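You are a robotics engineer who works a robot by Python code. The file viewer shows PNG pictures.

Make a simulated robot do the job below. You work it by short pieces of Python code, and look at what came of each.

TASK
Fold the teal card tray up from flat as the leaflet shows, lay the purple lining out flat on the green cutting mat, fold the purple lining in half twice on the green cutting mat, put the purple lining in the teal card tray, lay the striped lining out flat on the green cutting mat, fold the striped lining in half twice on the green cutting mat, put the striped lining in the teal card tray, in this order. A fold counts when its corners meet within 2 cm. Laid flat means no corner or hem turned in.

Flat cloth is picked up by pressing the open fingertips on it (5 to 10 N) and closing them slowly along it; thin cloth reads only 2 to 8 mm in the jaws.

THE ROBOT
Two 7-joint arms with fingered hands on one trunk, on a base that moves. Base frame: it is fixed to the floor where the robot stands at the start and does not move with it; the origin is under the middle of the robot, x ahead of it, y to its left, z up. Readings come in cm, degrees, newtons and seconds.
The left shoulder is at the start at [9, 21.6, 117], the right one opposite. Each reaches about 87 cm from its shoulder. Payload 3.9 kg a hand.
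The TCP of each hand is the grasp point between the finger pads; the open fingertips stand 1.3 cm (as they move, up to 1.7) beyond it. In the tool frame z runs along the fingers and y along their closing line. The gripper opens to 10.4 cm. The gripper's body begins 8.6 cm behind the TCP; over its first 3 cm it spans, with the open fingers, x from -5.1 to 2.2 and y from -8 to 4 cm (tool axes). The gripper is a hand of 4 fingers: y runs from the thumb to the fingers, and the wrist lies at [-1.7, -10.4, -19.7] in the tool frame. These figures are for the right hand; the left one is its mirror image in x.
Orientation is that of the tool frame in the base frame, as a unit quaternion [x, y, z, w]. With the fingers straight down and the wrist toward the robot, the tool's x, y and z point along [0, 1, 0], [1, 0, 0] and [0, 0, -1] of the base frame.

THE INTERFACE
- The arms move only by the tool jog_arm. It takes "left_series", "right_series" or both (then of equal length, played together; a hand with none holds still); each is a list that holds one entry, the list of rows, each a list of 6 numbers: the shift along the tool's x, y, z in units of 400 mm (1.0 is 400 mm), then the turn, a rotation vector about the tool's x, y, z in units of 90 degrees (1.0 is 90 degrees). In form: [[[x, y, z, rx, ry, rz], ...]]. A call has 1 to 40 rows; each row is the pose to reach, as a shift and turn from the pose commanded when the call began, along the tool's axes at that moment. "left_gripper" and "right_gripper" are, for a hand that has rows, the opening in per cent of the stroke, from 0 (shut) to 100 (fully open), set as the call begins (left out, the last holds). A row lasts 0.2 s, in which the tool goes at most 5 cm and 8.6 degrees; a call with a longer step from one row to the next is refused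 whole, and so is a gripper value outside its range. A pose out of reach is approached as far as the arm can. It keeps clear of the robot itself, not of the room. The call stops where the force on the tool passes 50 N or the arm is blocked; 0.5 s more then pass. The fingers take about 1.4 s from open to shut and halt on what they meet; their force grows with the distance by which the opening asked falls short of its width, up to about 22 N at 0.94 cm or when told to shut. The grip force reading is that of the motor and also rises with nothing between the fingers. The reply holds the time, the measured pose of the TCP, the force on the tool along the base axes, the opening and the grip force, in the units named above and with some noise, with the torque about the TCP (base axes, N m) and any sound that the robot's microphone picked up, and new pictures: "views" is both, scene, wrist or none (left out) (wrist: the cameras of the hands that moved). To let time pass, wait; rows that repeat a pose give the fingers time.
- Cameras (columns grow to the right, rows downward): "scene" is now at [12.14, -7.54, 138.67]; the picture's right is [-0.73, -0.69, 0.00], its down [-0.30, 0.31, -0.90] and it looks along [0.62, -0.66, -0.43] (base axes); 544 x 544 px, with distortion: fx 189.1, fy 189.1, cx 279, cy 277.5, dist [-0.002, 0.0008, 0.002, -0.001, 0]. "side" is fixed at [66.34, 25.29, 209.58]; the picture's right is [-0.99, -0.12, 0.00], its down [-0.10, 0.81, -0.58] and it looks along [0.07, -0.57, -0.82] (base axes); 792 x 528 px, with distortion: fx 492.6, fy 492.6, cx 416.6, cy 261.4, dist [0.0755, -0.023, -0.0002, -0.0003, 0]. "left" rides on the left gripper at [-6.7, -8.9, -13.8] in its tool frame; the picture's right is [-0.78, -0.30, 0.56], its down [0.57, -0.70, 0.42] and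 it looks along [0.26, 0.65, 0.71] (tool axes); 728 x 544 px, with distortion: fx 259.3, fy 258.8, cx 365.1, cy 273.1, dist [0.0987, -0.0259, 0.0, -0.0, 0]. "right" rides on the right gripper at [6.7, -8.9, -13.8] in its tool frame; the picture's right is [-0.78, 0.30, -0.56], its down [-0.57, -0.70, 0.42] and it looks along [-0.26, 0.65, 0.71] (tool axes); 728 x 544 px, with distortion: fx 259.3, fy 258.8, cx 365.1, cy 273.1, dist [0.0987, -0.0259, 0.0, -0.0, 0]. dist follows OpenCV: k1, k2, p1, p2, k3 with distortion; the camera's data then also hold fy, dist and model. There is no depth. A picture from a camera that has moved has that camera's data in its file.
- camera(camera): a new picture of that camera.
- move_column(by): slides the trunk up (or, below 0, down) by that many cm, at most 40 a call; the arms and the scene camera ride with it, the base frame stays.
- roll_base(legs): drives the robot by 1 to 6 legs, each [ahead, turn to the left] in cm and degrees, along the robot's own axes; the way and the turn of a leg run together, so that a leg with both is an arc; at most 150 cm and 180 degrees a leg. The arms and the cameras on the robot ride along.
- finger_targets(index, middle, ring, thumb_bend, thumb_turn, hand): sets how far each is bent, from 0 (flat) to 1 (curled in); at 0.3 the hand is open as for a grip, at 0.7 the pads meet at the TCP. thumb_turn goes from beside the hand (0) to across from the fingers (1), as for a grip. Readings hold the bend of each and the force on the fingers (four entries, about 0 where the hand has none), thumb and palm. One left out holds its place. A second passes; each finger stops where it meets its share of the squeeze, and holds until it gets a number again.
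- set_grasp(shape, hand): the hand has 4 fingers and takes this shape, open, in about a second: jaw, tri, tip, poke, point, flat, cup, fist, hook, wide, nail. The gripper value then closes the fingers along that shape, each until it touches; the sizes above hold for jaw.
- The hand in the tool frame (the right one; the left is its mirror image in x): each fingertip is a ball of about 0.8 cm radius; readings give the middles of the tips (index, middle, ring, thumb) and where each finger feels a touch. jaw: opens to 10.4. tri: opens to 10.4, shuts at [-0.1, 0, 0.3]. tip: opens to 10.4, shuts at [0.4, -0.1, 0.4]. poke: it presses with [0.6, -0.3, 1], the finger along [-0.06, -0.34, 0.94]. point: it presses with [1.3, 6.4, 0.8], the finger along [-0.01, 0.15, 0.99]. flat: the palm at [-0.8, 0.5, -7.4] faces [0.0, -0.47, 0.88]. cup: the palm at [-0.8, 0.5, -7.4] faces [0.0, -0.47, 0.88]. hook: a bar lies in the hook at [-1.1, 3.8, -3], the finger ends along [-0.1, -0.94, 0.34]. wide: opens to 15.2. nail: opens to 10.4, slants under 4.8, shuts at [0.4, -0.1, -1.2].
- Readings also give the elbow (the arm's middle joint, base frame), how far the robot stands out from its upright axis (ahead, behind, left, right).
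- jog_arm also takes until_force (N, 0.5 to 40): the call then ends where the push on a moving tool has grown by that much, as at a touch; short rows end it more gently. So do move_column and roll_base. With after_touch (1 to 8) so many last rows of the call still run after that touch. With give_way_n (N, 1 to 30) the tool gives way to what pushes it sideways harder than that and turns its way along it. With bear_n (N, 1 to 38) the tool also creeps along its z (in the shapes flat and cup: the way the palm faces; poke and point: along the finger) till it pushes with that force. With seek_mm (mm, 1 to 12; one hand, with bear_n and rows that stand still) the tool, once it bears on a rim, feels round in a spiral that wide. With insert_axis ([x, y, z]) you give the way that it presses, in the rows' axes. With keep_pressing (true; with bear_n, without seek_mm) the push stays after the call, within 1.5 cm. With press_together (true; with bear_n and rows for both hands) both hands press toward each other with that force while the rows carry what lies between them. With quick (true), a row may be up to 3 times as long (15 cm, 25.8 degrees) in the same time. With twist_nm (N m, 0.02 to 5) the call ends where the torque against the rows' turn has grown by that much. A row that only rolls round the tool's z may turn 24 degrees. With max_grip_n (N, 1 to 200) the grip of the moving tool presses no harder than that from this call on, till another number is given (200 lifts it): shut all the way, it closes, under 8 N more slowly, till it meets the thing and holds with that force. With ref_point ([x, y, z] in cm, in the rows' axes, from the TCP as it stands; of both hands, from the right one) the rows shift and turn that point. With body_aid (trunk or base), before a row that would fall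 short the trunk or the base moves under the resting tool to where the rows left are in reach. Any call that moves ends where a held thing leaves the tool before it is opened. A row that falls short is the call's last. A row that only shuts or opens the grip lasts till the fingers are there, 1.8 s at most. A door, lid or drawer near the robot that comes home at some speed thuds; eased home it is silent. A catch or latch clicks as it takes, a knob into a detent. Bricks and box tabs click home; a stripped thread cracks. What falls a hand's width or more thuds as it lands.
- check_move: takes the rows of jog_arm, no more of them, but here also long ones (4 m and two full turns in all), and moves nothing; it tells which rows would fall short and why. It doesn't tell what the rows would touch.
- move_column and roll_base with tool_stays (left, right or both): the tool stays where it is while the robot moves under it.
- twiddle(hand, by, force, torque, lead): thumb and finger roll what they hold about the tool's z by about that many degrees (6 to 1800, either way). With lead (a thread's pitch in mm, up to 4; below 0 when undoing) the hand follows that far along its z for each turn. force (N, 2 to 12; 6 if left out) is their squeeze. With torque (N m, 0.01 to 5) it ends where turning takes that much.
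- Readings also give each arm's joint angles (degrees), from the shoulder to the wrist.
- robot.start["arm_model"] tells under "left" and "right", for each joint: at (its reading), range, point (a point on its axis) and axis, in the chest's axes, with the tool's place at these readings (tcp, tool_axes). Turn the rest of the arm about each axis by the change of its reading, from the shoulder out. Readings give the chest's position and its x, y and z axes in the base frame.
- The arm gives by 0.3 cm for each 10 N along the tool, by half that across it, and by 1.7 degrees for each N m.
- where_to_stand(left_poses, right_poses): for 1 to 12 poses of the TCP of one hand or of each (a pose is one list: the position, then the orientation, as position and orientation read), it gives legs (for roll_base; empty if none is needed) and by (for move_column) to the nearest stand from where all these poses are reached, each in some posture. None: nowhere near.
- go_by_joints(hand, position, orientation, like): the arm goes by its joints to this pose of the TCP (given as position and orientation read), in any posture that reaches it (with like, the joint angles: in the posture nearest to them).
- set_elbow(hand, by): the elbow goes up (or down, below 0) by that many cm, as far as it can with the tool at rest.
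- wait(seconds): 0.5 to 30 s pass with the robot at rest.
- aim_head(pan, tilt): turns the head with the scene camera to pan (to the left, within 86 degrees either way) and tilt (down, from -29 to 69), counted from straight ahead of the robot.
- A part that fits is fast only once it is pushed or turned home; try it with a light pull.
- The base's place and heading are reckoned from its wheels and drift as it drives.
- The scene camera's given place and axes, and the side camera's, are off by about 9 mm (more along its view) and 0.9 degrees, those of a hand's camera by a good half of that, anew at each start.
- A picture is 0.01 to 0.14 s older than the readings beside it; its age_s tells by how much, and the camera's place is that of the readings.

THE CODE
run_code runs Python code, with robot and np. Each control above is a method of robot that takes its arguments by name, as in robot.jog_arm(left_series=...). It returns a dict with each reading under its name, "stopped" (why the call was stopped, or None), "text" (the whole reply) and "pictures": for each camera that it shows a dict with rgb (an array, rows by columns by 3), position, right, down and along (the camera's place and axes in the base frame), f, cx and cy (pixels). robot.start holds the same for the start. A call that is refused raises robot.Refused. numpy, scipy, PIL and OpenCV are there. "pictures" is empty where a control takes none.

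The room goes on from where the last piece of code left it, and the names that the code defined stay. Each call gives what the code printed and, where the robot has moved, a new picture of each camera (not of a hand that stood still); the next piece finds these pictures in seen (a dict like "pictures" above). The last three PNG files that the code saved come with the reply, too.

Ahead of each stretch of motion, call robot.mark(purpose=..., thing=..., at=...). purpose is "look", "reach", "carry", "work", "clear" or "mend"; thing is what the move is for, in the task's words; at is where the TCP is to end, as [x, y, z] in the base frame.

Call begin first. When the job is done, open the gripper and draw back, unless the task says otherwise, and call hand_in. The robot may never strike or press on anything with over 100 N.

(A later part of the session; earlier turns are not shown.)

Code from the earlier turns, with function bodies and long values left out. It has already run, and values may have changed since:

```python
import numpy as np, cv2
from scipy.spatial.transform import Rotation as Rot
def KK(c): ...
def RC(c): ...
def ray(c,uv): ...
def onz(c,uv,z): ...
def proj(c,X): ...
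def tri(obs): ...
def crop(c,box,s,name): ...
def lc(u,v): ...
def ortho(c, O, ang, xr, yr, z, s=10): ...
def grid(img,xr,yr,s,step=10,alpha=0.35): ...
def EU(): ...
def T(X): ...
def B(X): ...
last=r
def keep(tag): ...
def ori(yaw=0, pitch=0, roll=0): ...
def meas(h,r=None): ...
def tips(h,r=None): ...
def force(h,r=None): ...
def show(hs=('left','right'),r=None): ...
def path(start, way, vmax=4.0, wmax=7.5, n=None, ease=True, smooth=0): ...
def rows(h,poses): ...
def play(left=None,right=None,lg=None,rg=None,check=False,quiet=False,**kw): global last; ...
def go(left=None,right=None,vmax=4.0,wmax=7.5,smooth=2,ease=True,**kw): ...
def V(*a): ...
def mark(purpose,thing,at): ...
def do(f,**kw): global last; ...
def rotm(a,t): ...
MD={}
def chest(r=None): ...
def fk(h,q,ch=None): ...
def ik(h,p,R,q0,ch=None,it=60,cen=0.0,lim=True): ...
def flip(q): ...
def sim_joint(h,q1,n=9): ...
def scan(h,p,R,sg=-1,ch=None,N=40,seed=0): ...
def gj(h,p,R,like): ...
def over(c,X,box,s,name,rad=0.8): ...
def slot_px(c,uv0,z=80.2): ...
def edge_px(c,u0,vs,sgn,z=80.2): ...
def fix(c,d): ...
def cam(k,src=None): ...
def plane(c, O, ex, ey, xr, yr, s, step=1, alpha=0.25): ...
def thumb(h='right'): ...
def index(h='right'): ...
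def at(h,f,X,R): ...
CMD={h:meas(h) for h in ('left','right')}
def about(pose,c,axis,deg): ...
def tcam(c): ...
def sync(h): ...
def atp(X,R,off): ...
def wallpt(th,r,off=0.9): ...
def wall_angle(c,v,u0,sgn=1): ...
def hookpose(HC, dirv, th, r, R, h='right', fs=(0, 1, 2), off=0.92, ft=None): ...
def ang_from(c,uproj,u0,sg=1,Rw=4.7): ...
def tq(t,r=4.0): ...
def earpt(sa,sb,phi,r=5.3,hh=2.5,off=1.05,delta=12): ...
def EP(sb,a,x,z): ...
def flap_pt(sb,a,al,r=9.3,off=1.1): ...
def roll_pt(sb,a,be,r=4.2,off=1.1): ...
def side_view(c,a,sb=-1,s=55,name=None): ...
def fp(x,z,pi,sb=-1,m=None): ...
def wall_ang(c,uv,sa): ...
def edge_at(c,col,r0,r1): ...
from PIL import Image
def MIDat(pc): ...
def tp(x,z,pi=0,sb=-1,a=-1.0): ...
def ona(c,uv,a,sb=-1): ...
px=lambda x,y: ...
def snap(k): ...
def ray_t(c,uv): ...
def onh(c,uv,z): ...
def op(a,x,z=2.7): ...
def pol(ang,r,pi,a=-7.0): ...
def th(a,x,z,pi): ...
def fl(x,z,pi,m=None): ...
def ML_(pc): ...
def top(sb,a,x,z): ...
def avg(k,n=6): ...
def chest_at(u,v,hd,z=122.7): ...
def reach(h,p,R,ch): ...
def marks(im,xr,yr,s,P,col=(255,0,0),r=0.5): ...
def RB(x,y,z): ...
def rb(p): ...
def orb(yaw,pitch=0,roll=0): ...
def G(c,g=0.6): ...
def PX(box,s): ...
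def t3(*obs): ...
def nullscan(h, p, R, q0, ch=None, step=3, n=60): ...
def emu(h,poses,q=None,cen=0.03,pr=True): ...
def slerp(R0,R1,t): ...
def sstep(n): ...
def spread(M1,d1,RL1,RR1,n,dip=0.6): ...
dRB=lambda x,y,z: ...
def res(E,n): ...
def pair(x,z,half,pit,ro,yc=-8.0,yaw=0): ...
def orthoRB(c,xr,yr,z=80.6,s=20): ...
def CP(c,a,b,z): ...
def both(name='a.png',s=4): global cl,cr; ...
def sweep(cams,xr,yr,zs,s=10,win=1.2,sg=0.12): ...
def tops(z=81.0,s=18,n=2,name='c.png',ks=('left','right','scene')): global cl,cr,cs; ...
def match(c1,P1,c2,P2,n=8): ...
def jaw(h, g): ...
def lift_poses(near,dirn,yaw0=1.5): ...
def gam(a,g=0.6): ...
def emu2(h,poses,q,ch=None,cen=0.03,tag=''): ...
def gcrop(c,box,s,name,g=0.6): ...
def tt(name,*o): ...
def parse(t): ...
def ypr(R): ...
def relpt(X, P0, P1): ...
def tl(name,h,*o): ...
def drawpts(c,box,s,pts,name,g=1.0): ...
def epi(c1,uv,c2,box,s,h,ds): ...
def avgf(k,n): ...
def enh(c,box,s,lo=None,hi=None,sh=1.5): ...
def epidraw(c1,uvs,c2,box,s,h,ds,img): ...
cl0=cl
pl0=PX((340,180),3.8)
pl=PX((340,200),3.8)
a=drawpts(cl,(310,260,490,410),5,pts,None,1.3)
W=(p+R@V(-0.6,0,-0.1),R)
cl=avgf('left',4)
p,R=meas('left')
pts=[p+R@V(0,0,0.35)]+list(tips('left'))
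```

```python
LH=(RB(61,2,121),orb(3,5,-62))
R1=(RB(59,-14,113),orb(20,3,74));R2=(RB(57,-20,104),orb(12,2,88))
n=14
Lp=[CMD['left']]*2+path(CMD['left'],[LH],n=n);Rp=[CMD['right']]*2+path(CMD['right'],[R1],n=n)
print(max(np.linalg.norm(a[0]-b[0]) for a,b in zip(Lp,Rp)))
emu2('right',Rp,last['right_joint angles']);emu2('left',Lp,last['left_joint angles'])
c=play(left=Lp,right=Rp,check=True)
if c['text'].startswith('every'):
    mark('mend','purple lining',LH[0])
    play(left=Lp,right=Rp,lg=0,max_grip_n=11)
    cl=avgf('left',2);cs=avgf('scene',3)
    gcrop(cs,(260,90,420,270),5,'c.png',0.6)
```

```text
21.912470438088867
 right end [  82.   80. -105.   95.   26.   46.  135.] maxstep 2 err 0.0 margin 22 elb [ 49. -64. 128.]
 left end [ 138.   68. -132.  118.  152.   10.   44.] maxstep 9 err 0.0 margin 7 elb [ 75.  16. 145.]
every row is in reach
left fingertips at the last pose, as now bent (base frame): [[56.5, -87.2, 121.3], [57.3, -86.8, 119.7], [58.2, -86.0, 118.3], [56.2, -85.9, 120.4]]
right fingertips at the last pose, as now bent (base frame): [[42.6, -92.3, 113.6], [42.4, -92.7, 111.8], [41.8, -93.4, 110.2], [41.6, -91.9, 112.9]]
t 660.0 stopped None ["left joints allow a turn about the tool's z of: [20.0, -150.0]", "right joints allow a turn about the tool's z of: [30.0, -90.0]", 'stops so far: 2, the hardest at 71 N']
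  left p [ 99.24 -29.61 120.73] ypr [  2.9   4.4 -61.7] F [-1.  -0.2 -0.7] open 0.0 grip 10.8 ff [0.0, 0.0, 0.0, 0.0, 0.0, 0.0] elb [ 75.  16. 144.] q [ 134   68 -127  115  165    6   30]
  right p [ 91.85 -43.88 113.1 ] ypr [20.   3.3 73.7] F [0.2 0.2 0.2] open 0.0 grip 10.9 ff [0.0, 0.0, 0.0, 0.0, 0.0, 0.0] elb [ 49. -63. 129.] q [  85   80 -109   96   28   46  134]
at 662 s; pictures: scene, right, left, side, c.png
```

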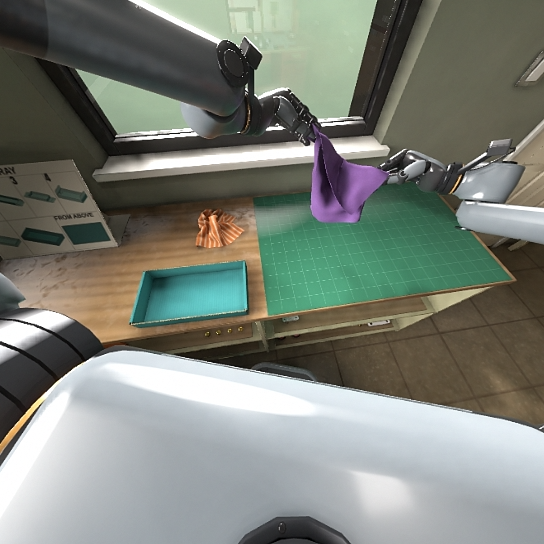

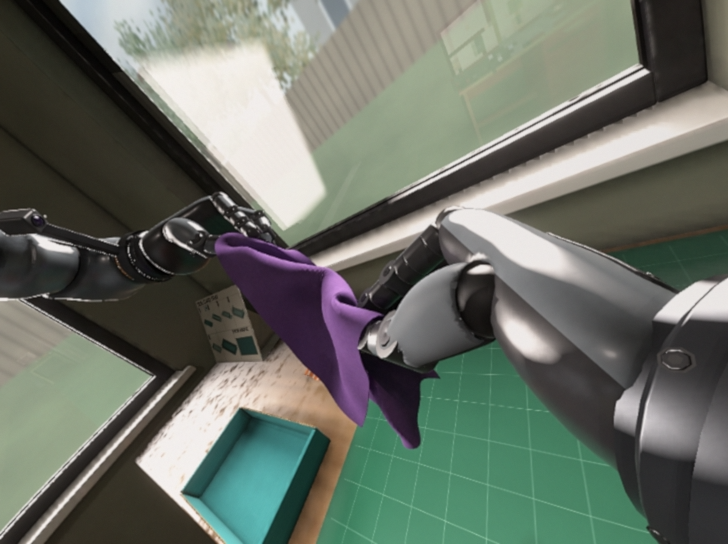

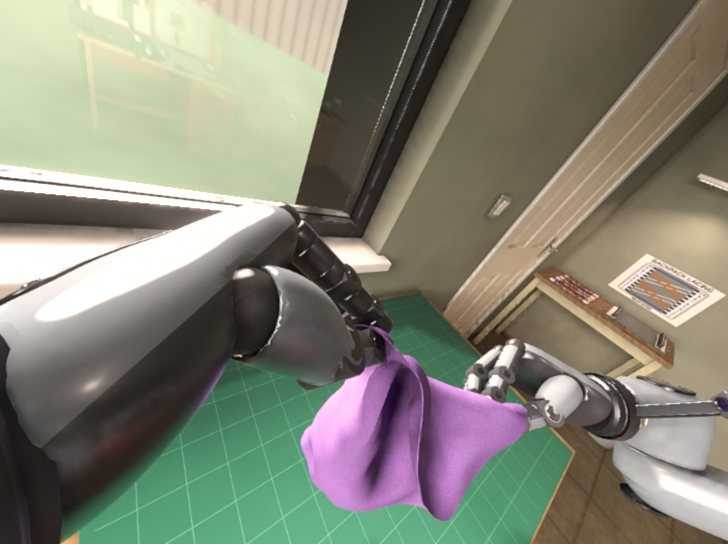

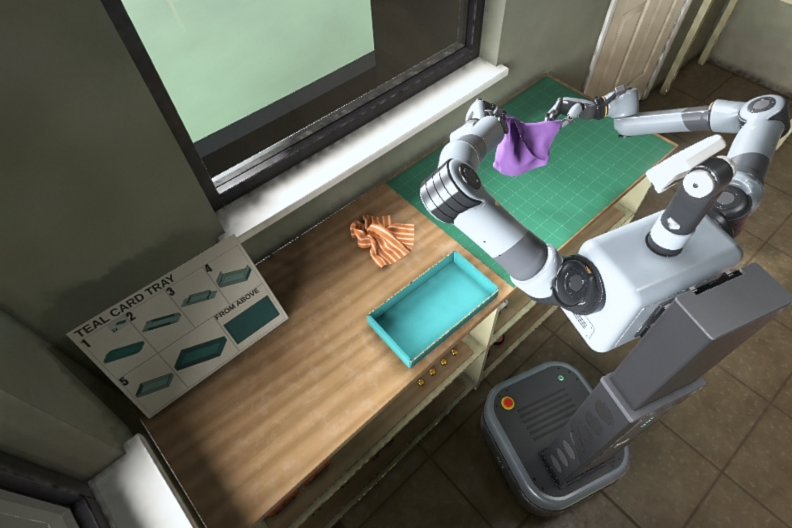

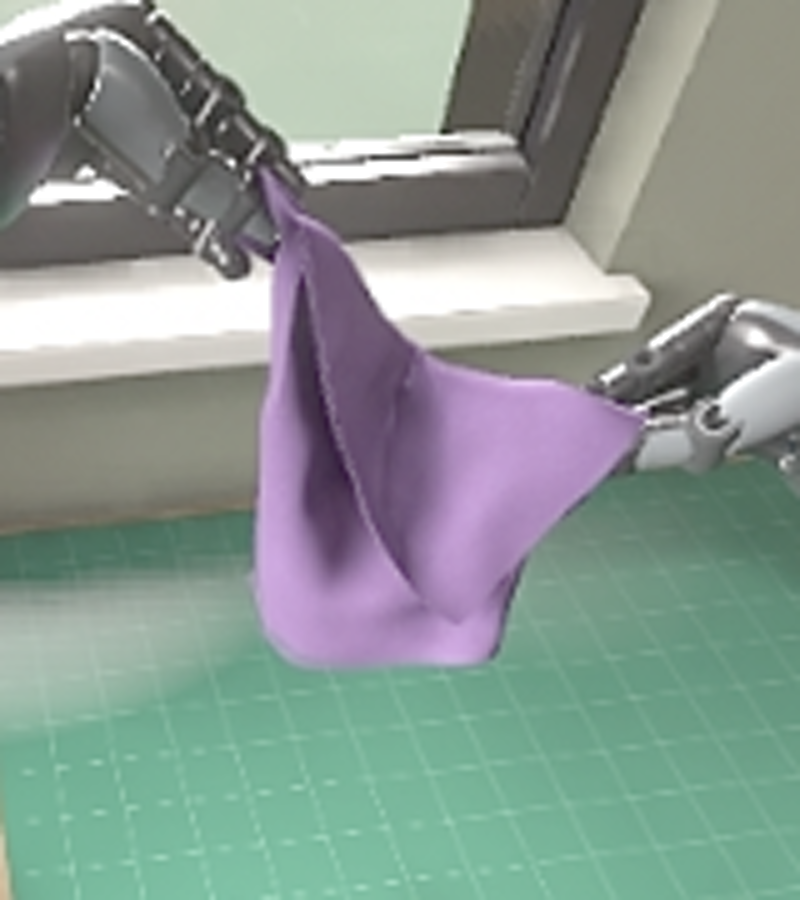

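```python
p,R=CMD['right']
Rp=[(p,R)]*3+path(CMD['right'],[(p-R[:,2]*4,R),R2],n=8,smooth=1)
mark('mend','purple lining',R2[0])
play(right=Rp,rg=42)
r=robot.wait(seconds=1.0)
cl=avgf('left',3);cr=avgf('right',6);cs=avgf('scene',6);sd=avgf('side',4)
gcrop(cr,(100,100,420,400),3.4,'b.png',0.45)
Image.fromarray(np.hstack([gcrop(cs,(280,105,390,265),6,None,0.7),gcrop(sd,(465,85,565,205),8,None,1.2)])).save('c.png')
```

```text
t 666.8 stopped None ["right joints allow a turn about the tool's z of: [40.0, -80.0]", 'stops so far: 2, the hardest at 71 N']
  right p [ 88.15 -48.89 103.96] ypr [11.9  2.3 88.2] F [0.5 0.5 0. ] open 4.29 grip 0.2 ff [0.0, 0.0, 0.0, 0.1, 0.0, 0.0] elb [ 48. -64. 124.] q [  67   79 -108   94   45   56  119]
at 674 s; pictures: scene, right, side, b.png, c.png
```

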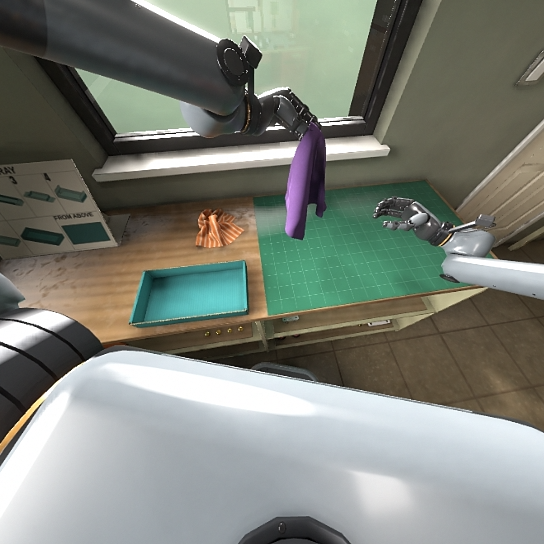

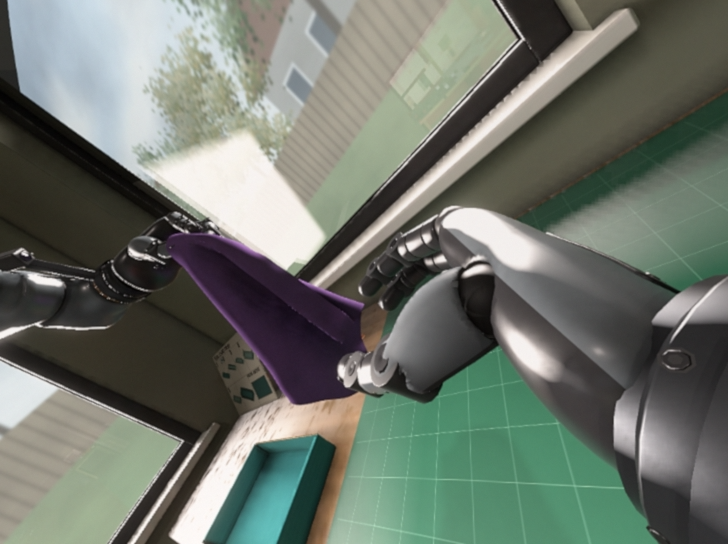

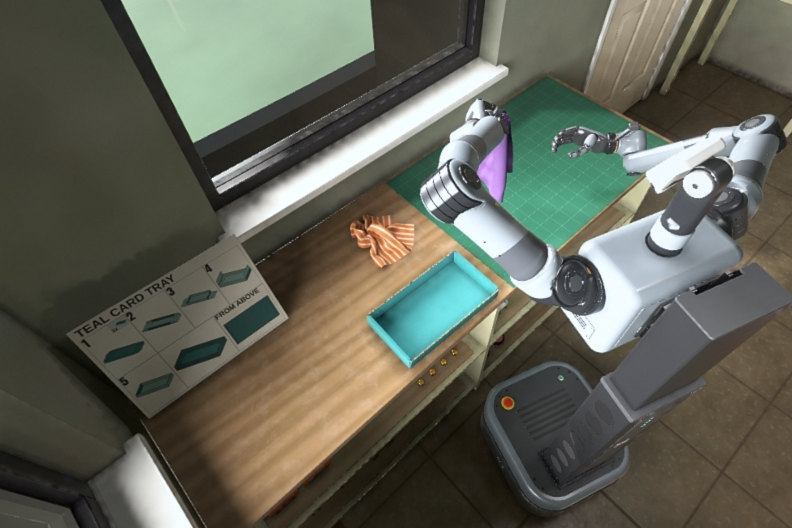

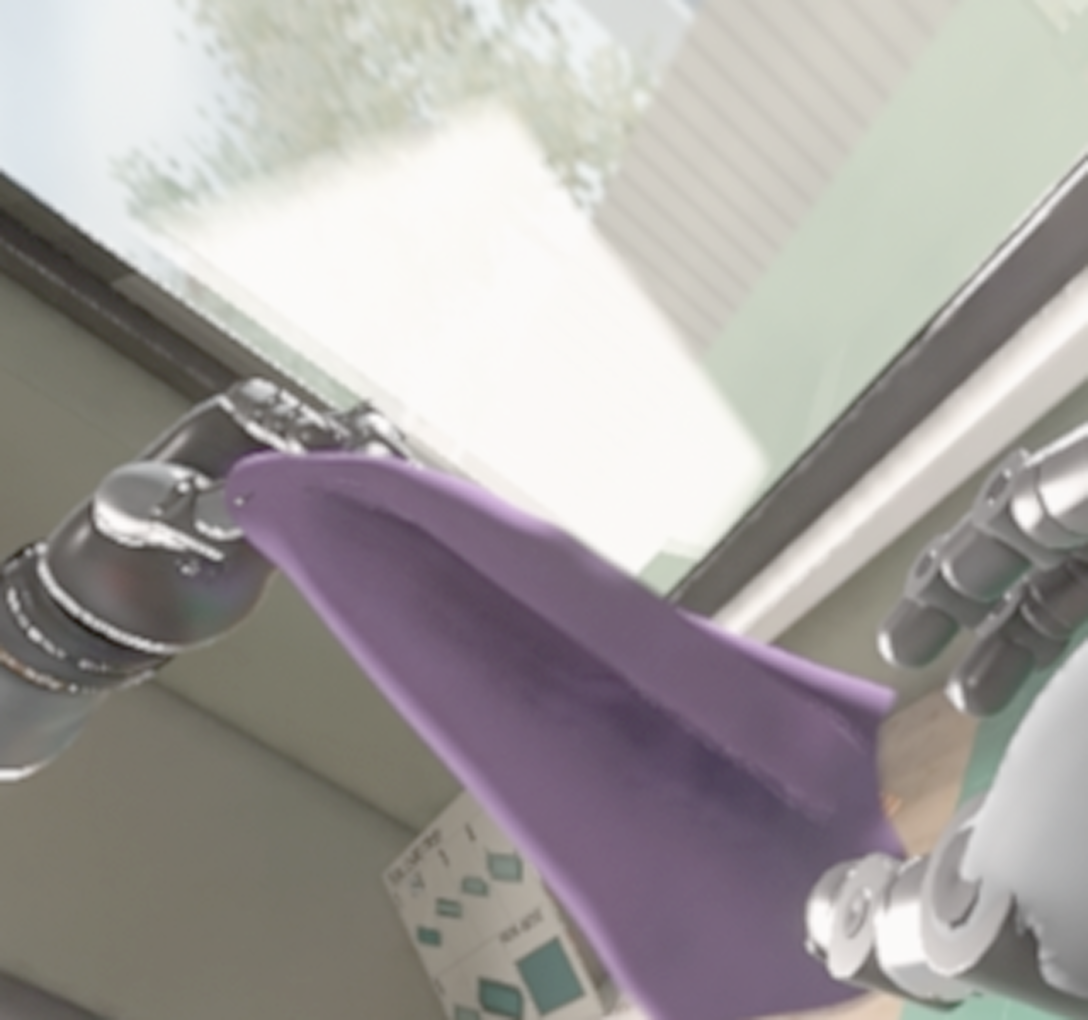

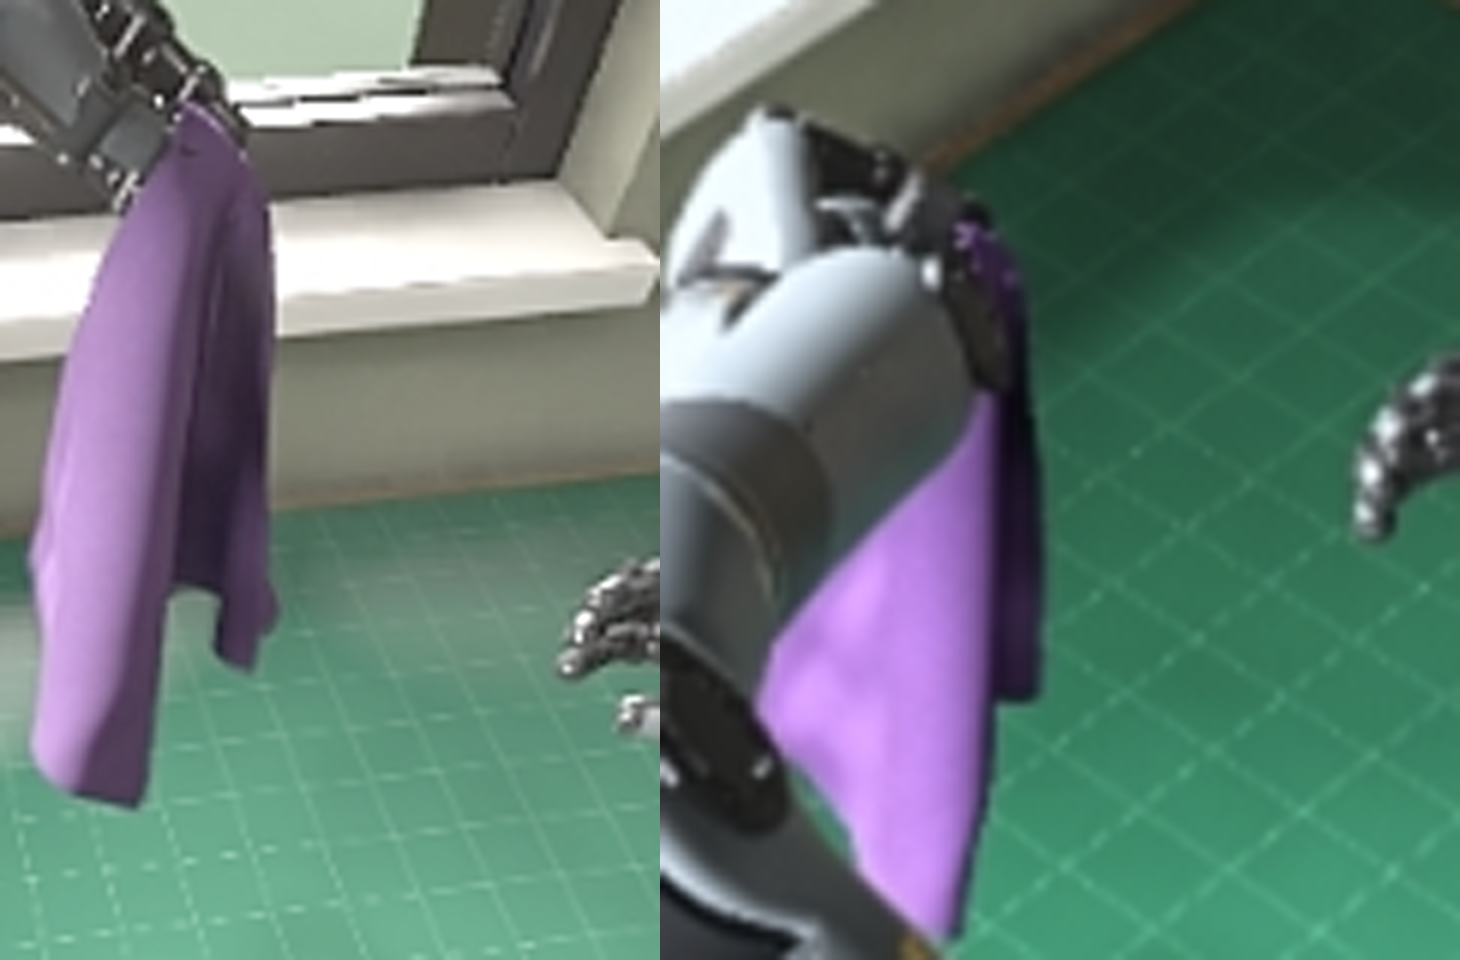

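```python
t0=robot.camera(camera='scene')['text'][:60];print(t0)
cl=avgf('left',6);cr=avgf('right',12);cs=avgf('scene',10)
Image.fromarray(gam(cl['rgb'],0.9)).resize((1092,816),Image.LANCZOS).save('a.png')
Image.fromarray(enh(cr,(160,220,390,415),5,sh=1.2)).save('b.png')
Image.fromarray(enh(cs,(275,115,340,248),8,sh=1.2)).save('c.png')
```

```text
taken
at 674 s; pictures: a.png, b.png, c.png
```

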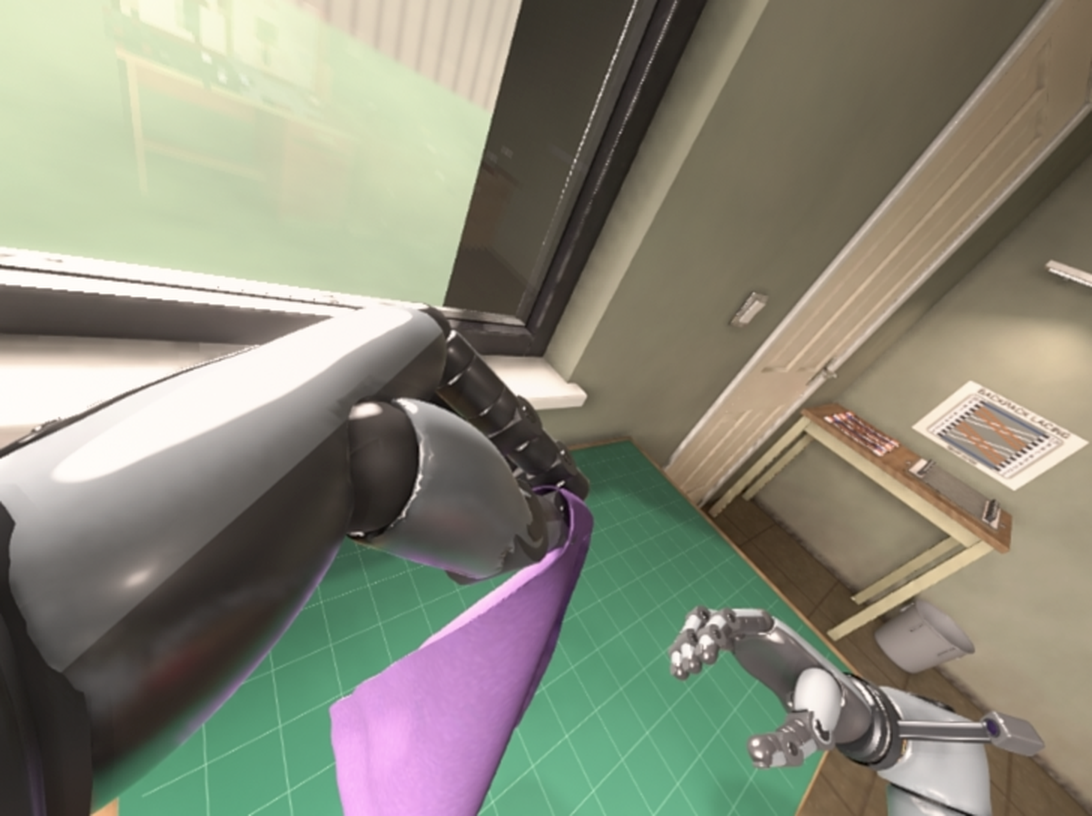

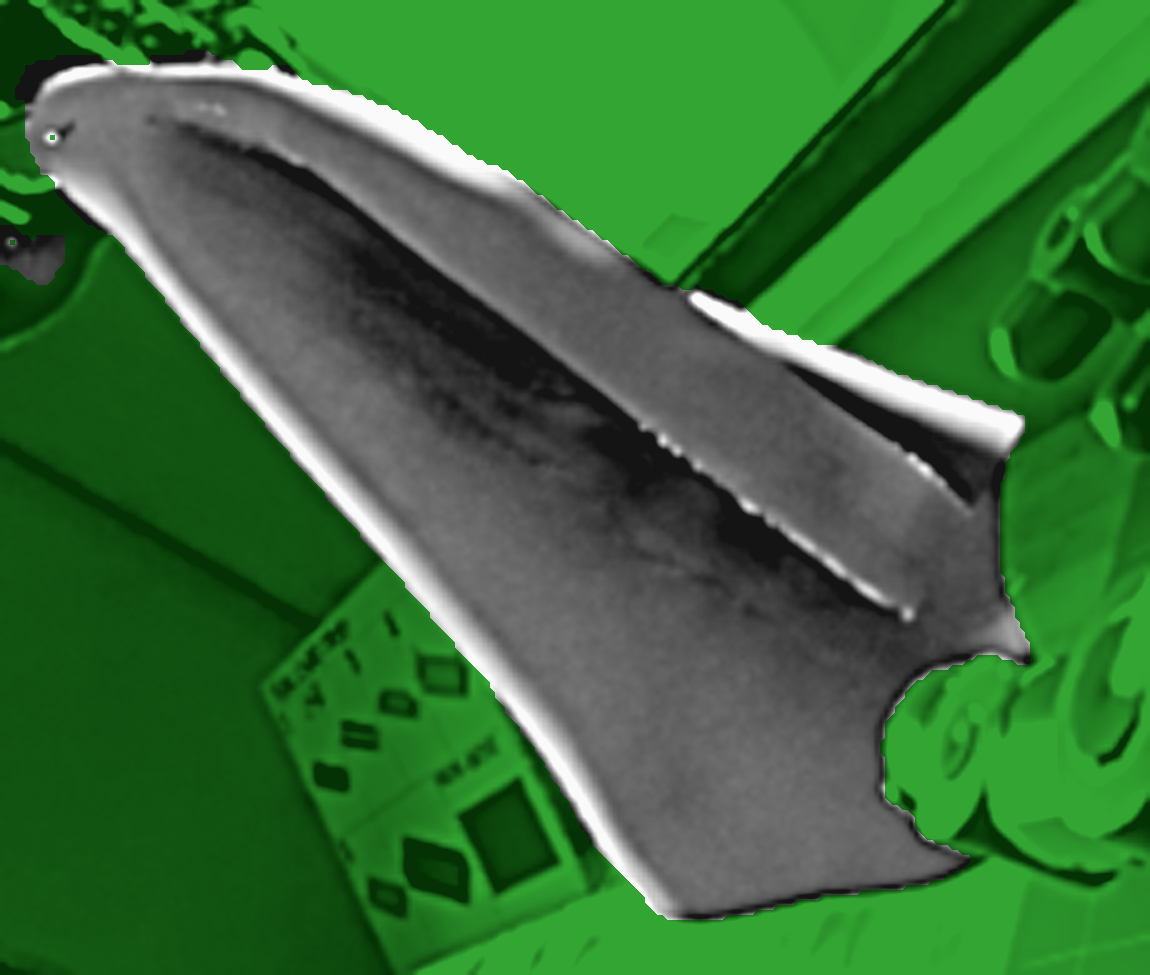

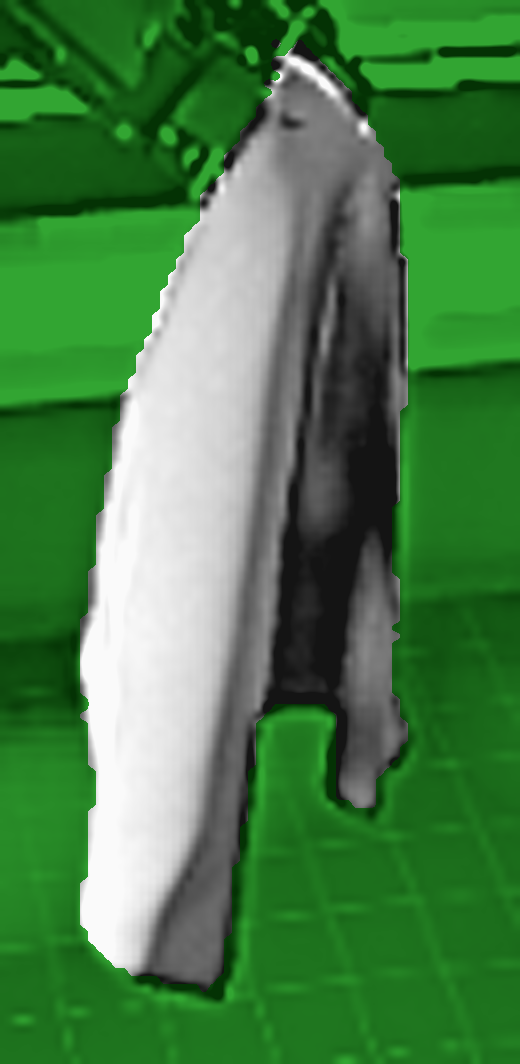

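```python
pr=PX((160,220),5);pc=PX((275,115),8)
Q=tips('left')[3]
for nm,a,b in (('near',(665,915),(215,992)),('nearb',(665,915),(130,972)),('near2',(965,860),(215,992)),('near3',(965,860),(85,920)),('flapA',(908,615),(365,805)),('flapA2',(908,615),(400,740)),('flapB',(970,510),(365,805)),('flapB2',(970,510),(400,740)),('flapB3',(970,510),(340,790)),('far',(1022,420),(300,705)),('far2',(1022,420),(85,660)),('c',(1028,660),(365,805)),('c2',(1028,660),(340,790))):
    q,e=t3((cr,pr(*a)),(cs,pc(*b)));print(nm,rb(q).round(1),np.round(e,2),'dist',np.linalg.norm(q-Q).round(1))
q,e=t3((cl,(331/1.5,712/1.5)),(cs,pc(85,660)));print('left corner',rb(q),e,np.linalg.norm(q-Q))
print(rb(Q))
```

```text
near [50.7  1.  98.3] [0.53 0.53] dist 24.1
nearb [51.1  4.1 97.6] [0.03 0.03] dist 24.7
near2 [55.9  0.8 91.8] [0.04 0.04] dist 28.9
near3 [57.9  6.3 90.4] [1.8 1.8] dist 30.3
flapA [59.4 -3.9 99. ] [0.29 0.29] dist 22.1
flapA2 [ 59.8  -4.9 100.3] [1.46 1.46] dist 21.0
flapB [61.9 -4.  98.1] [0.74 0.74] dist 22.9
flapB2 [62.3 -5.  99.5] [0.51 0.51] dist 21.9
flapB3 [62.5 -3.  97.9] [0.49 0.49] dist 22.9
far [66.9 -1.  97.6] [0.09 0.09] dist 23.8
far2 [71.9  8.8 94.2] [0.6 0.6] dist 29.4
c [60.8 -4.3 96.4] [1.32 1.32] dist 24.6
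c2 [61.2 -3.3 96.2] [1.63 1.63] dist 24.6
left corner [ 61.28   7.44 102.98] [0.01, 0.01] 18.281384253538818
[ 60.42   1.64 120.29]
at 674 s; pictures: none, as the robot has not moved
```

```python
C3=RB(59.4,-3.9,99.0)
for pos,yw,ro in (((62,-1,122),42,-62),((64,-1,122),42,-62),((62,0,122),35,-55)):
    LH=(RB(*pos),orb(yw,4,ro))
    Rz=Rot.from_euler('z',yw-3,degrees=True).as_matrix();X=LH[0]+Rz@(C3-meas('left')[0]);print(rb(X))
    RR=orb(-18,0,95);G1=(X+V(0,0,1.6),RR);G0=(G1[0]-RR[:,2]*6,RR)
    n=14
    Lp=path(CMD['left'],[LH],n=n);Rp=path(CMD['right'],[G0],n=n)
    q=emu2('right',Rp,last['right_joint angles']);emu2('right',path(G0,[G1]),q);emu2('left',Lp,last['left_joint angles'])
    c=play(left=Lp,right=Rp,check=True)
```

```text
[ 64.11  -6.62 100.28]
 right end [ 44.  70. -73. 111. 104.  33.  60.] maxstep 7 err 0.0 margin 33 elb [ 47. -63. 116.]
 right end [ 48.  62. -71. 108. 115.  31.  48.] maxstep 6 err 0.0 margin 34 elb [ 51. -62. 114.]
 left end [ 169.  -18. -146.  132.  163.   26.  133.] maxstep 10 err 28.97 margin 1 elb [ 53. -19. 141.]
left hand would fall short: row 6, 7, 8, 9, 10, 11, 12, 13, 14 (row 6: joint 3, 5 at its end (1 is at the shoulder); short by 0.4 cm and 5.0 degrees; another posture of the arm reaches the last pose; with body_aid the robot looks for a place from which the rows are in reach)
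left fingertips at the last pose, as now bent (base frame): [[54.9, -89.7, 122.3], [55.3, -89.0, 120.7], [55.5, -87.7, 119.3], [54.0, -88.9, 121.5]]
right fingertips at the last pose, as now bent (base frame): [[46.3, -97.3, 102.3], [46.4, -97.3, 100.3], [46.3, -97.4, 98.2], [44.9, -91.5, 101.4]]
[ 66.11  -6.62 100.28]
 right end [ 45.  67. -72. 107. 102.  31.  63.] maxstep 7 err 0.0 margin 37 elb [ 48. -63. 115.]
 right end [ 49.  59. -70. 103. 113.  29.  51.] maxstep 6 err 0.0 margin 39 elb [ 52. -61. 114.]
 left end [ 169.  -19. -146.  127.  163.   26.  133.] maxstep 11 err 28.1 margin 1 elb [ 53. -19. 141.]
left hand would fall short: row 6, 7, 8, 9, 10, 11, 12, 13, 14 (row 6: joint 3, 5 at its end (1 is at the shoulder); short by 0.4 cm and 5.0 degrees; another posture of the arm reaches the last pose; with body_aid the robot looks for a place from which the rows are in reach)
left fingertips at the last pose, as now bent (base frame): [[55.9, -91.4, 122.2], [56.4, -90.7, 120.7], [56.5, -89.4, 119.3], [55.1, -90.6, 121.4]]
right fingertips at the last pose, as now bent (base frame): [[47.3, -99.0, 102.3], [47.4, -99.0, 100.3], [47.3, -99.1, 98.2], [45.9, -93.2, 101.4]]
[ 63.41  -5.84 100.28]
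 right end [ 44.  70. -73. 113. 106.  33.  58.] maxstep 7 err 0.0 margin 31 elb [ 47. -63. 116.]
 right end [ 48.  62. -72. 109. 117.  32.  46.] maxstep 6 err 0.0 margin 33 elb [ 51. -62. 114.]
 left end [ 169.   -2. -146.  126.  163.   23.  112.] maxstep 8 err 21.15 margin 1 elb [ 55. -14. 147.]
left hand would fall short: row 6, 7, 8, 9, 10, 11, 12, 13, 14 (row 6: joint 3, 5 at its end (1 is at the shoulder); short by 0.2 cm and 3.0 degrees; another posture of the arm reaches the last pose; with body_aid the robot looks for a place from which the rows are in reach)
left fingertips at the last pose, as now bent (base frame): [[55.6, -89.2, 122.2], [56.2, -88.4, 120.7], [56.6, -87.0, 119.5], [54.9, -88.3, 121.4]]
right fingertips at the last pose, as now bent (base frame): [[46.6, -96.3, 102.3], [46.7, -96.3, 100.3], [46.6, -96.4, 98.2], [45.2, -90.4, 101.4]]
at 674 s; pictures: scene, side
```

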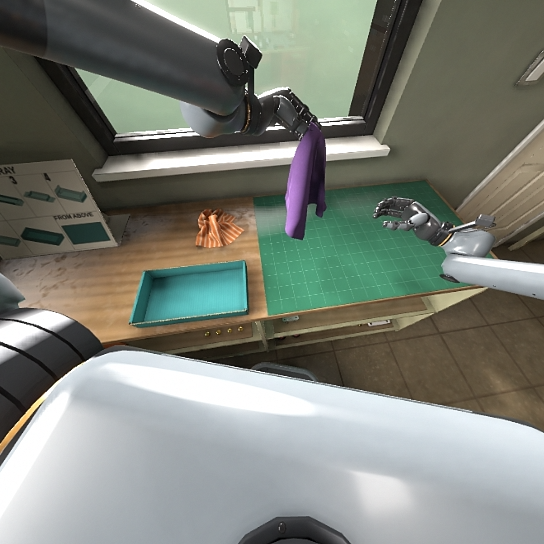

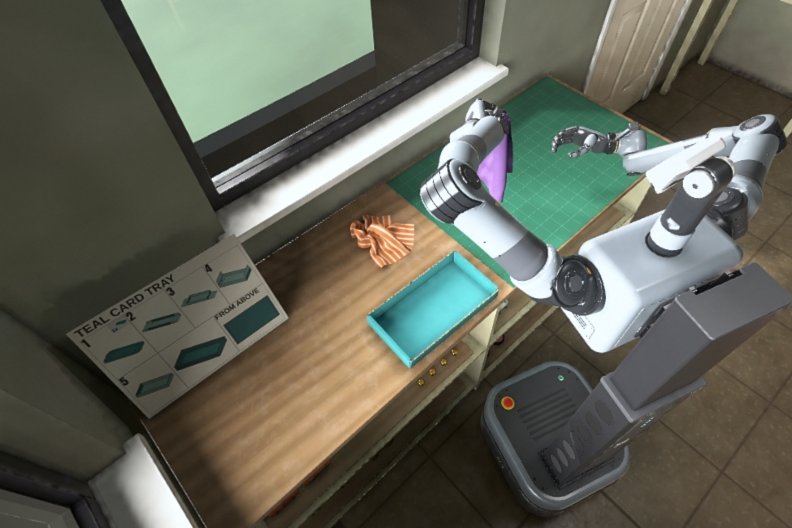

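```python
def selfmotion(h,q,sign,steps=60,st=3.0):
    q=np.array(q,float);P,R,pts,axs=fk(h,q);out=[];prev=None
    for k in range(steps):
        _,_,pts,axs=fk(h,q);J=np.vstack([np.cross(axs,P-pts).T,20*axs.T]);nv=np.linalg.svd(J)[2][-1]
        if prev is None:
            _,_,p2,_=fk(h,q+nv*0.5);nv*=sign*np.sign(p2[3][2]-pts[3][2])
        else: nv*=np.sign(nv@prev)
        prev=nv;q,e,pts=ik(h,P,R,q+nv*st,it=10,lim=False);out.append((q.copy(),pts[3].copy(),e))
    return out
for sg in (-1,):
    for q,el,e in selfmotion('left',last['left_joint angles'],sg,80,4)[::5]: print(q.round(),el.round(),round(e,2))
```

```text
[ 134.   69. -127.  114.  168.    5.   27.] [ 75.  16. 143.] 0.0
[ 133.   69. -125.  112.  181.    2.   13.] [ 75.  16. 143.] 0.0
[ 132.   69. -125.  109.  195.    0.   -1.] [ 76.  16. 143.] 0.0
[ 132.   69. -126.  106.  209.   -3.  -15.] [ 76.  16. 143.] 0.0
[ 134.   68. -129.  104.  223.   -6.  -28.] [ 75.  16. 143.] 0.0
[ 136.   65. -135.  102.  237.  -10.  -40.] [ 75.  15. 144.] 0.0
[ 141.   61. -143.  101.  250.  -15.  -49.] [ 74.  13. 146.] 0.0
[ 145.   54. -152.  100.  262.  -23.  -54.] [ 73.  10. 148.] 0.0
[ 150.   44. -162.   99.  272.  -32.  -56.] [ 71.   6. 149.] 0.0
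[ 153.   33. -171.   99.  280.  -42.  -54.] [ 69.   1. 150.] 0.0
[ 154.   21. -180.  100.  289.  -52.  -50.] [ 67.  -5. 150.] 0.0
[ 154.    8. -188.  100.  297.  -61.  -45.] [ 66. -10. 148.] 0.0
[ 153.   -4. -197.  101.  305.  -70.  -39.] [ 64. -15. 145.] 0.0
[ 149.  -16. -206.  103.  313.  -77.  -32.] [ 63. -18. 140.] 0.0
[ 144.  -26. -216.  104.  321.  -84.  -25.] [ 62. -21. 136.] 0.0
[ 137.  -34. -228.  106.  328.  -88.  -18.] [ 62. -22. 131.] 0.0
at 674 s; pictures: none, as the robot has not moved
```

```python
for q,el,e in selfmotion('left',last['left_joint angles'],1,90,4)[::5]: print(q.round(),el.round(),round(e,2))
for pos,yw,pit,ro in (((62,-1,122),42,4,-62),((62,-1,116),42,4,-62),((62,-1,118),40,15,-40)):
    o=scan('left',RB(*pos),orb(yw,pit,ro),sg=-1,N=30);print(pos,[ (a[1].round(),round(a[0]),round(a[3])) for a in o[::max(1,len(o)//4)]])
```

```text
[ 135.   68. -128.  115.  162.    6.   33.] [ 75.  16. 144.] 0.0
[ 138.   66. -132.  117.  150.   10.   47.] [ 75.  15. 145.] 0.0
[ 141.   63. -139.  119.  139.   14.   61.] [ 74.  14. 146.] 0.0
[ 146.   57. -146.  119.  130.   21.   73.] [ 73.  11. 148.] 0.0
[ 150.   48. -155.  120.  125.   29.   85.] [ 71.   7. 149.] 0.0
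[ 154.   37. -163.  120.  124.   39.   94.] [ 69.   2. 151.] 0.0
[ 156.   24. -169.  119.  126.   50.  103.] [ 67.  -4. 150.] 0.0
[ 156.   11. -176.  119.  130.   60.  111.] [ 65.  -9. 148.] 0.0
[ 154.   -2. -183.  118.  135.   69.  119.] [ 63. -14. 145.] 0.0
[ 151.  -15. -190.  118.  141.   78.  127.] [ 62. -18. 140.] 0.0
[ 146.  -26. -199.  117.  148.   84.  136.] [ 61. -21. 135.] 0.0
[ 138.  -35. -210.  116.  155.   89.  143.] [ 61. -23. 130.] 0.0
[ 127.  -41. -223.  116.  160.   93.  150.] [ 61. -23. 126.] 0.0
[ 116.  -45. -237.  115.  165.   95.  156.] [ 62. -23. 123.] 0.0
[ 104.  -47. -251.  115.  169.   96.  161.] [ 62. -23. 120.] 0.0
[  91.  -47. -265.  114.  173.   97.  167.] [ 63. -22. 117.] 0.0
[  79.  -46. -280.  113.  178.   98.  172.] [ 64. -21. 114.] 0.0
[  68.  -42. -294.  112.  183.   98.  178.] [ 65. -19. 111.] 0.0
(62, -1, 122) [(array([ 36., -10., -22., 114., -24., -83.,  89.]), 100, 13), (array([ 33., -22., -18., 112., -31., -79.,  80.]), 101, 1), (array([ 49.,  28., -40., 120.,   1., -87., 124.]), 107, 24), (array([ 65.,  49., -57., 123.,  15., -82., 146.]), 118, 21), (array([ 137.,   56., -132.,  126.,   28.,  -53., -164.]), 145, 8)]
(62, -1, 116) [(array([ 25.,  -9., -26., 114., -26., -75.,  92.]), 97, 14), (array([ 22., -22., -22., 113., -33., -70.,  81.]), 98, 1), (array([ 41.,  27., -43., 119.,  -6., -81., 125.]), 104, 25), (array([ 56.,  45., -58., 122.,   4., -79., 145.]), 113, 22), (array([ 127.,   53., -131.,  125.,   19.,  -58., -159.]), 142, 13)]
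(62, -1, 118) [(array([ 38., -16., -23., 105., -36., -89.,  71.]), 101, 7), (array([ 36., -22., -20., 105., -41., -86.,  67.]), 101, 1), (array([  51.,   18.,  -41.,  112.,   -6., -100.,  101.]), 106, 15), (array([ 63.,  36., -54., 116.,  12., -98., 119.]), 114, 17), (array([ 80.,  48., -71., 119.,  26., -92., 136.]), 124, 23)]
at 674 s; pictures: none, as the robot has not moved
```

```python
q0=np.array(last['left_joint angles'])
for pos,yw,pit,ro in (((63,-1,121),35,4,-58),((63,-1,121),30,0,-45)):
  o=scan('left',RB(*pos),orb(yw,pit,ro),sg=-1,N=60)
  for tgt in (122,132):
    a=min(o,key=lambda a:abs(a[0]-tgt));q1=a[1];print(pos,yw,q1.round(),round(a[0]),round(a[3]))
    for t in np.linspace(0,1,6):
        P,R,pts,_=fk('left',q0+(q1-q0)*t);print('   ',rb(P).round(),ypr(R).round(),rb(pts[3]).round())
```

```text
(63, -1, 121) 35 [ 73.  58. -65. 122.  24. -70. 146.] 123 22
    [ 61.   2. 121.] [  3.   4. -62.] [ 24.  38. 144.]
    [ 56.  -3. 115.] [-12.  -8. -55.] [ 27.  38. 140.]
    [ 53.  -5. 111.] [-14. -16. -46.] [ 30.  38. 137.]
    [ 54.  -6. 110.] [ -4. -15. -37.] [ 32.  38. 132.]
    [ 59.  -5. 113.] [ 12.  -5. -39.] [ 32.  39. 128.]
    [ 63.  -1. 121.] [ 35.   4. -58.] [ 32.  39. 123.]
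(63, -1, 121) 35 [ 92.  64. -86. 124.  27. -62. 159.] 131 13
    [ 61.   2. 121.] [  3.   4. -62.] [ 24.  38. 144.]
    [ 57.  -2. 116.] [ -8.  -8. -56.] [ 26.  38. 141.]
    [ 55.  -2. 113.] [ -6. -17. -47.] [ 28.  38. 139.]
    [ 57.  -2. 111.] [  5. -16. -38.] [ 29.  39. 136.]
    [ 60.  -2. 114.] [ 19.  -6. -40.] [ 30.  39. 134.]
    [ 63.  -1. 121.] [ 35.   4. -58.] [ 31.  40. 131.]
(63, -1, 121) 30 [ 74.  53. -56. 118.  42. -77. 126.] 123 26
    [ 61.   2. 121.] [  3.   4. -62.] [ 24.  38. 144.]
    [ 55.  -5. 116.] [-14.  -7. -55.] [ 28.  37. 141.]
    [ 52.  -7. 113.] [-19. -16. -46.] [ 30.  37. 137.]
    [ 53.  -8. 112.] [-11. -16. -36.] [ 32.  37. 133.]
    [ 57.  -6. 115.] [  5.  -8. -34.] [ 34.  37. 128.]
    [ 63.  -1. 121.] [ 30.  -0. -45.] [ 34.  38. 123.]
(63, -1, 121) 30 [ 98.  64. -84. 119.  50. -62. 140.] 133 25
    [ 61.   2. 121.] [  3.   4. -62.] [ 24.  38. 144.]
    [ 57.  -2. 118.] [ -8.  -7. -57.] [ 26.  38. 142.]
    [ 55.  -3. 115.] [ -9. -15. -49.] [ 28.  38. 140.]
    [ 56.  -3. 114.] [ -0. -17. -39.] [ 29.  38. 138.]
    [ 59.  -2. 116.] [ 14. -10. -36.] [ 30.  38. 135.]
    [ 63.  -1. 121.] [ 30.   0. -45.] [ 31.  38. 133.]
at 674 s; pictures: none, as the robot has not moved
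```

```python
LH=(RB(63,-1,121),orb(32,0,-48))
mark('mend','purple lining',LH[0])
try:
    gj('left',LH[0],LH[1],[90,62,-76,120,45,-66,138])
    r=robot.wait(seconds=1.0)
    cl=avgf('left',3);cr=avgf('right',8);cs=avgf('scene',8);sd=avgf('side',4)
    Image.fromarray(enh(cr,(150,190,420,440),4.2,sh=1.0)).save('b.png')
    Image.fromarray(np.hstack([gcrop(cs,(280,105,390,265),6,None,0.7),gcrop(sd,(465,85,565,205),8,None,1.2)])).save('c.png')
except robot.Refused as e: print('refused',e)
```

```text
refused it found no way there; nothing moved
at 674 s; pictures: scene, side
```

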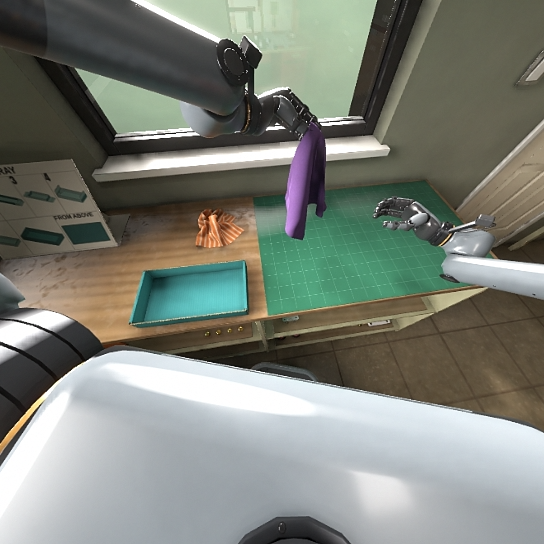

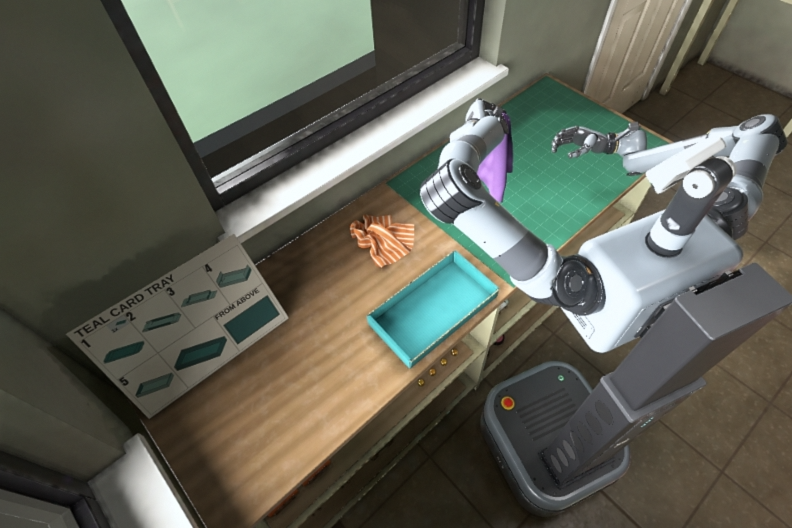

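```python
res_=[]
for z in (114,117,120):
  for yw,pit,ro in ((30,0,-48),(25,0,-35),(30,-10,-45),(20,0,-55),(20,-10,-40)):
    pos=(62,-1,z);P1,R1=RB(*pos),orb(yw,pit,ro)
    q,e,_=ik('left',P1,R1,[90,62,-76,120,45,-66,138])
    if e>0.1: continue
    for sg in (1,-1):
      for q1,el,e in selfmotion('left',q,sg,24,4)[::4]:
        mg=min(np.min(q1-MD['left']['rng'][:,0]),np.min(MD['left']['rng'][:,1]-q1))
        if mg<12 or e>0.1: continue
        zs=[fk('left',q0+(q1-q0)*t)[0][2] for t in np.linspace(0,1,11)]
        res_.append((min(z,120.7)-min(zs),pos,(yw,pit,ro),q1.round(),round(el[2]),round(mg)))
res_.sort(key=lambda a:a[0])
for z in (114,117,120):
    for a in [a for a in res_ if a[1][2]==z][:5]: print(round(a[0],1),*a[1:])
```

```text
0.0 (62, -1, 114) (20, -10, -40) [ 134.   55. -132.  116.   66.  -22.  144.] 145 15
0.3 (62, -1, 114) (20, -10, -40) [ 126.   60. -122.  117.   67.  -30.  138.] 142 25
0.8 (62, -1, 114) (20, -10, -40) [ 117.   63. -112.  117.   66.  -36.  134.] 139 27
1.2 (62, -1, 114) (25, 0, -35) [ 137.   51. -133.  119.   55.  -34.  155.] 146 14
1.2 (62, -1, 114) (20, -10, -40) [ 108.   64. -101.  117.   65.  -42.  130.] 136 27
0.4 (62, -1, 117) (20, -10, -40) [ 138.   56. -131.  116.   77.  -24.  135.] 146 16
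0.8 (62, -1, 117) (20, -10, -40) [ 129.   61. -121.  116.   75.  -31.  132.] 143 26
1.2 (62, -1, 117) (20, -10, -40) [ 120.   63. -110.  116.   73.  -38.  129.] 140 28
1.8 (62, -1, 117) (20, -10, -40) [111.  65. -99. 116.  71. -44. 126.] 137 28
1.8 (62, -1, 117) (25, 0, -35) [ 140.   52. -132.  118.   63.  -34.  148.] 147 15
1.0 (62, -1, 120) (20, -10, -40) [ 140.   57. -129.  114.   88.  -26.  126.] 147 18
1.4 (62, -1, 120) (20, -10, -40) [ 132.   61. -119.  115.   84.  -33.  125.] 144 28
2.0 (62, -1, 120) (20, -10, -40) [ 123.   64. -108.  115.   80.  -40.  124.] 141 29
2.2 (62, -1, 120) (30, -10, -45) [ 139.   58. -128.  119.   69.  -32.  153.] 146 19
2.5 (62, -1, 120) (20, -10, -40) [114.  65. -98. 115.  77. -46. 122.] 138 29
at 674 s; pictures: none, as the robot has not moved
```

```python
LH=(RB(62,-1,119),orb(27,-10,-42))
q,e,_=ik('left',LH[0],LH[1],[118,63,-105,117,68,-45,135]);print(q.round(),e,min(fk('left',q0+(q-q0)*t)[0][2] for t in np.linspace(0,1,11)))
mark('mend','purple lining',LH[0])
try:
    gj('left',LH[0],LH[1],q)
    r=robot.wait(seconds=1.0)
    cl=avgf('left',3);cr=avgf('right',8);cs=avgf('scene',8);sd=avgf('side',4)
    Image.fromarray(enh(cr,(150,190,420,440),4.2,sh=1.0)).save('b.png')
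    Image.fromarray(np.hstack([gcrop(cs,(280,105,390,265),6,None,0.7),gcrop(sd,(465,85,565,205),8,None,1.2)])).save('c.png')
except robot.Refused as e: print('refused',e)
```

```text
[ 118.   64. -105.  118.   69.  -46.  138.] 4.8096155766159873e-05 116.13897952889833
refused it found no way there; nothing moved
at 674 s; pictures: scene, side
```

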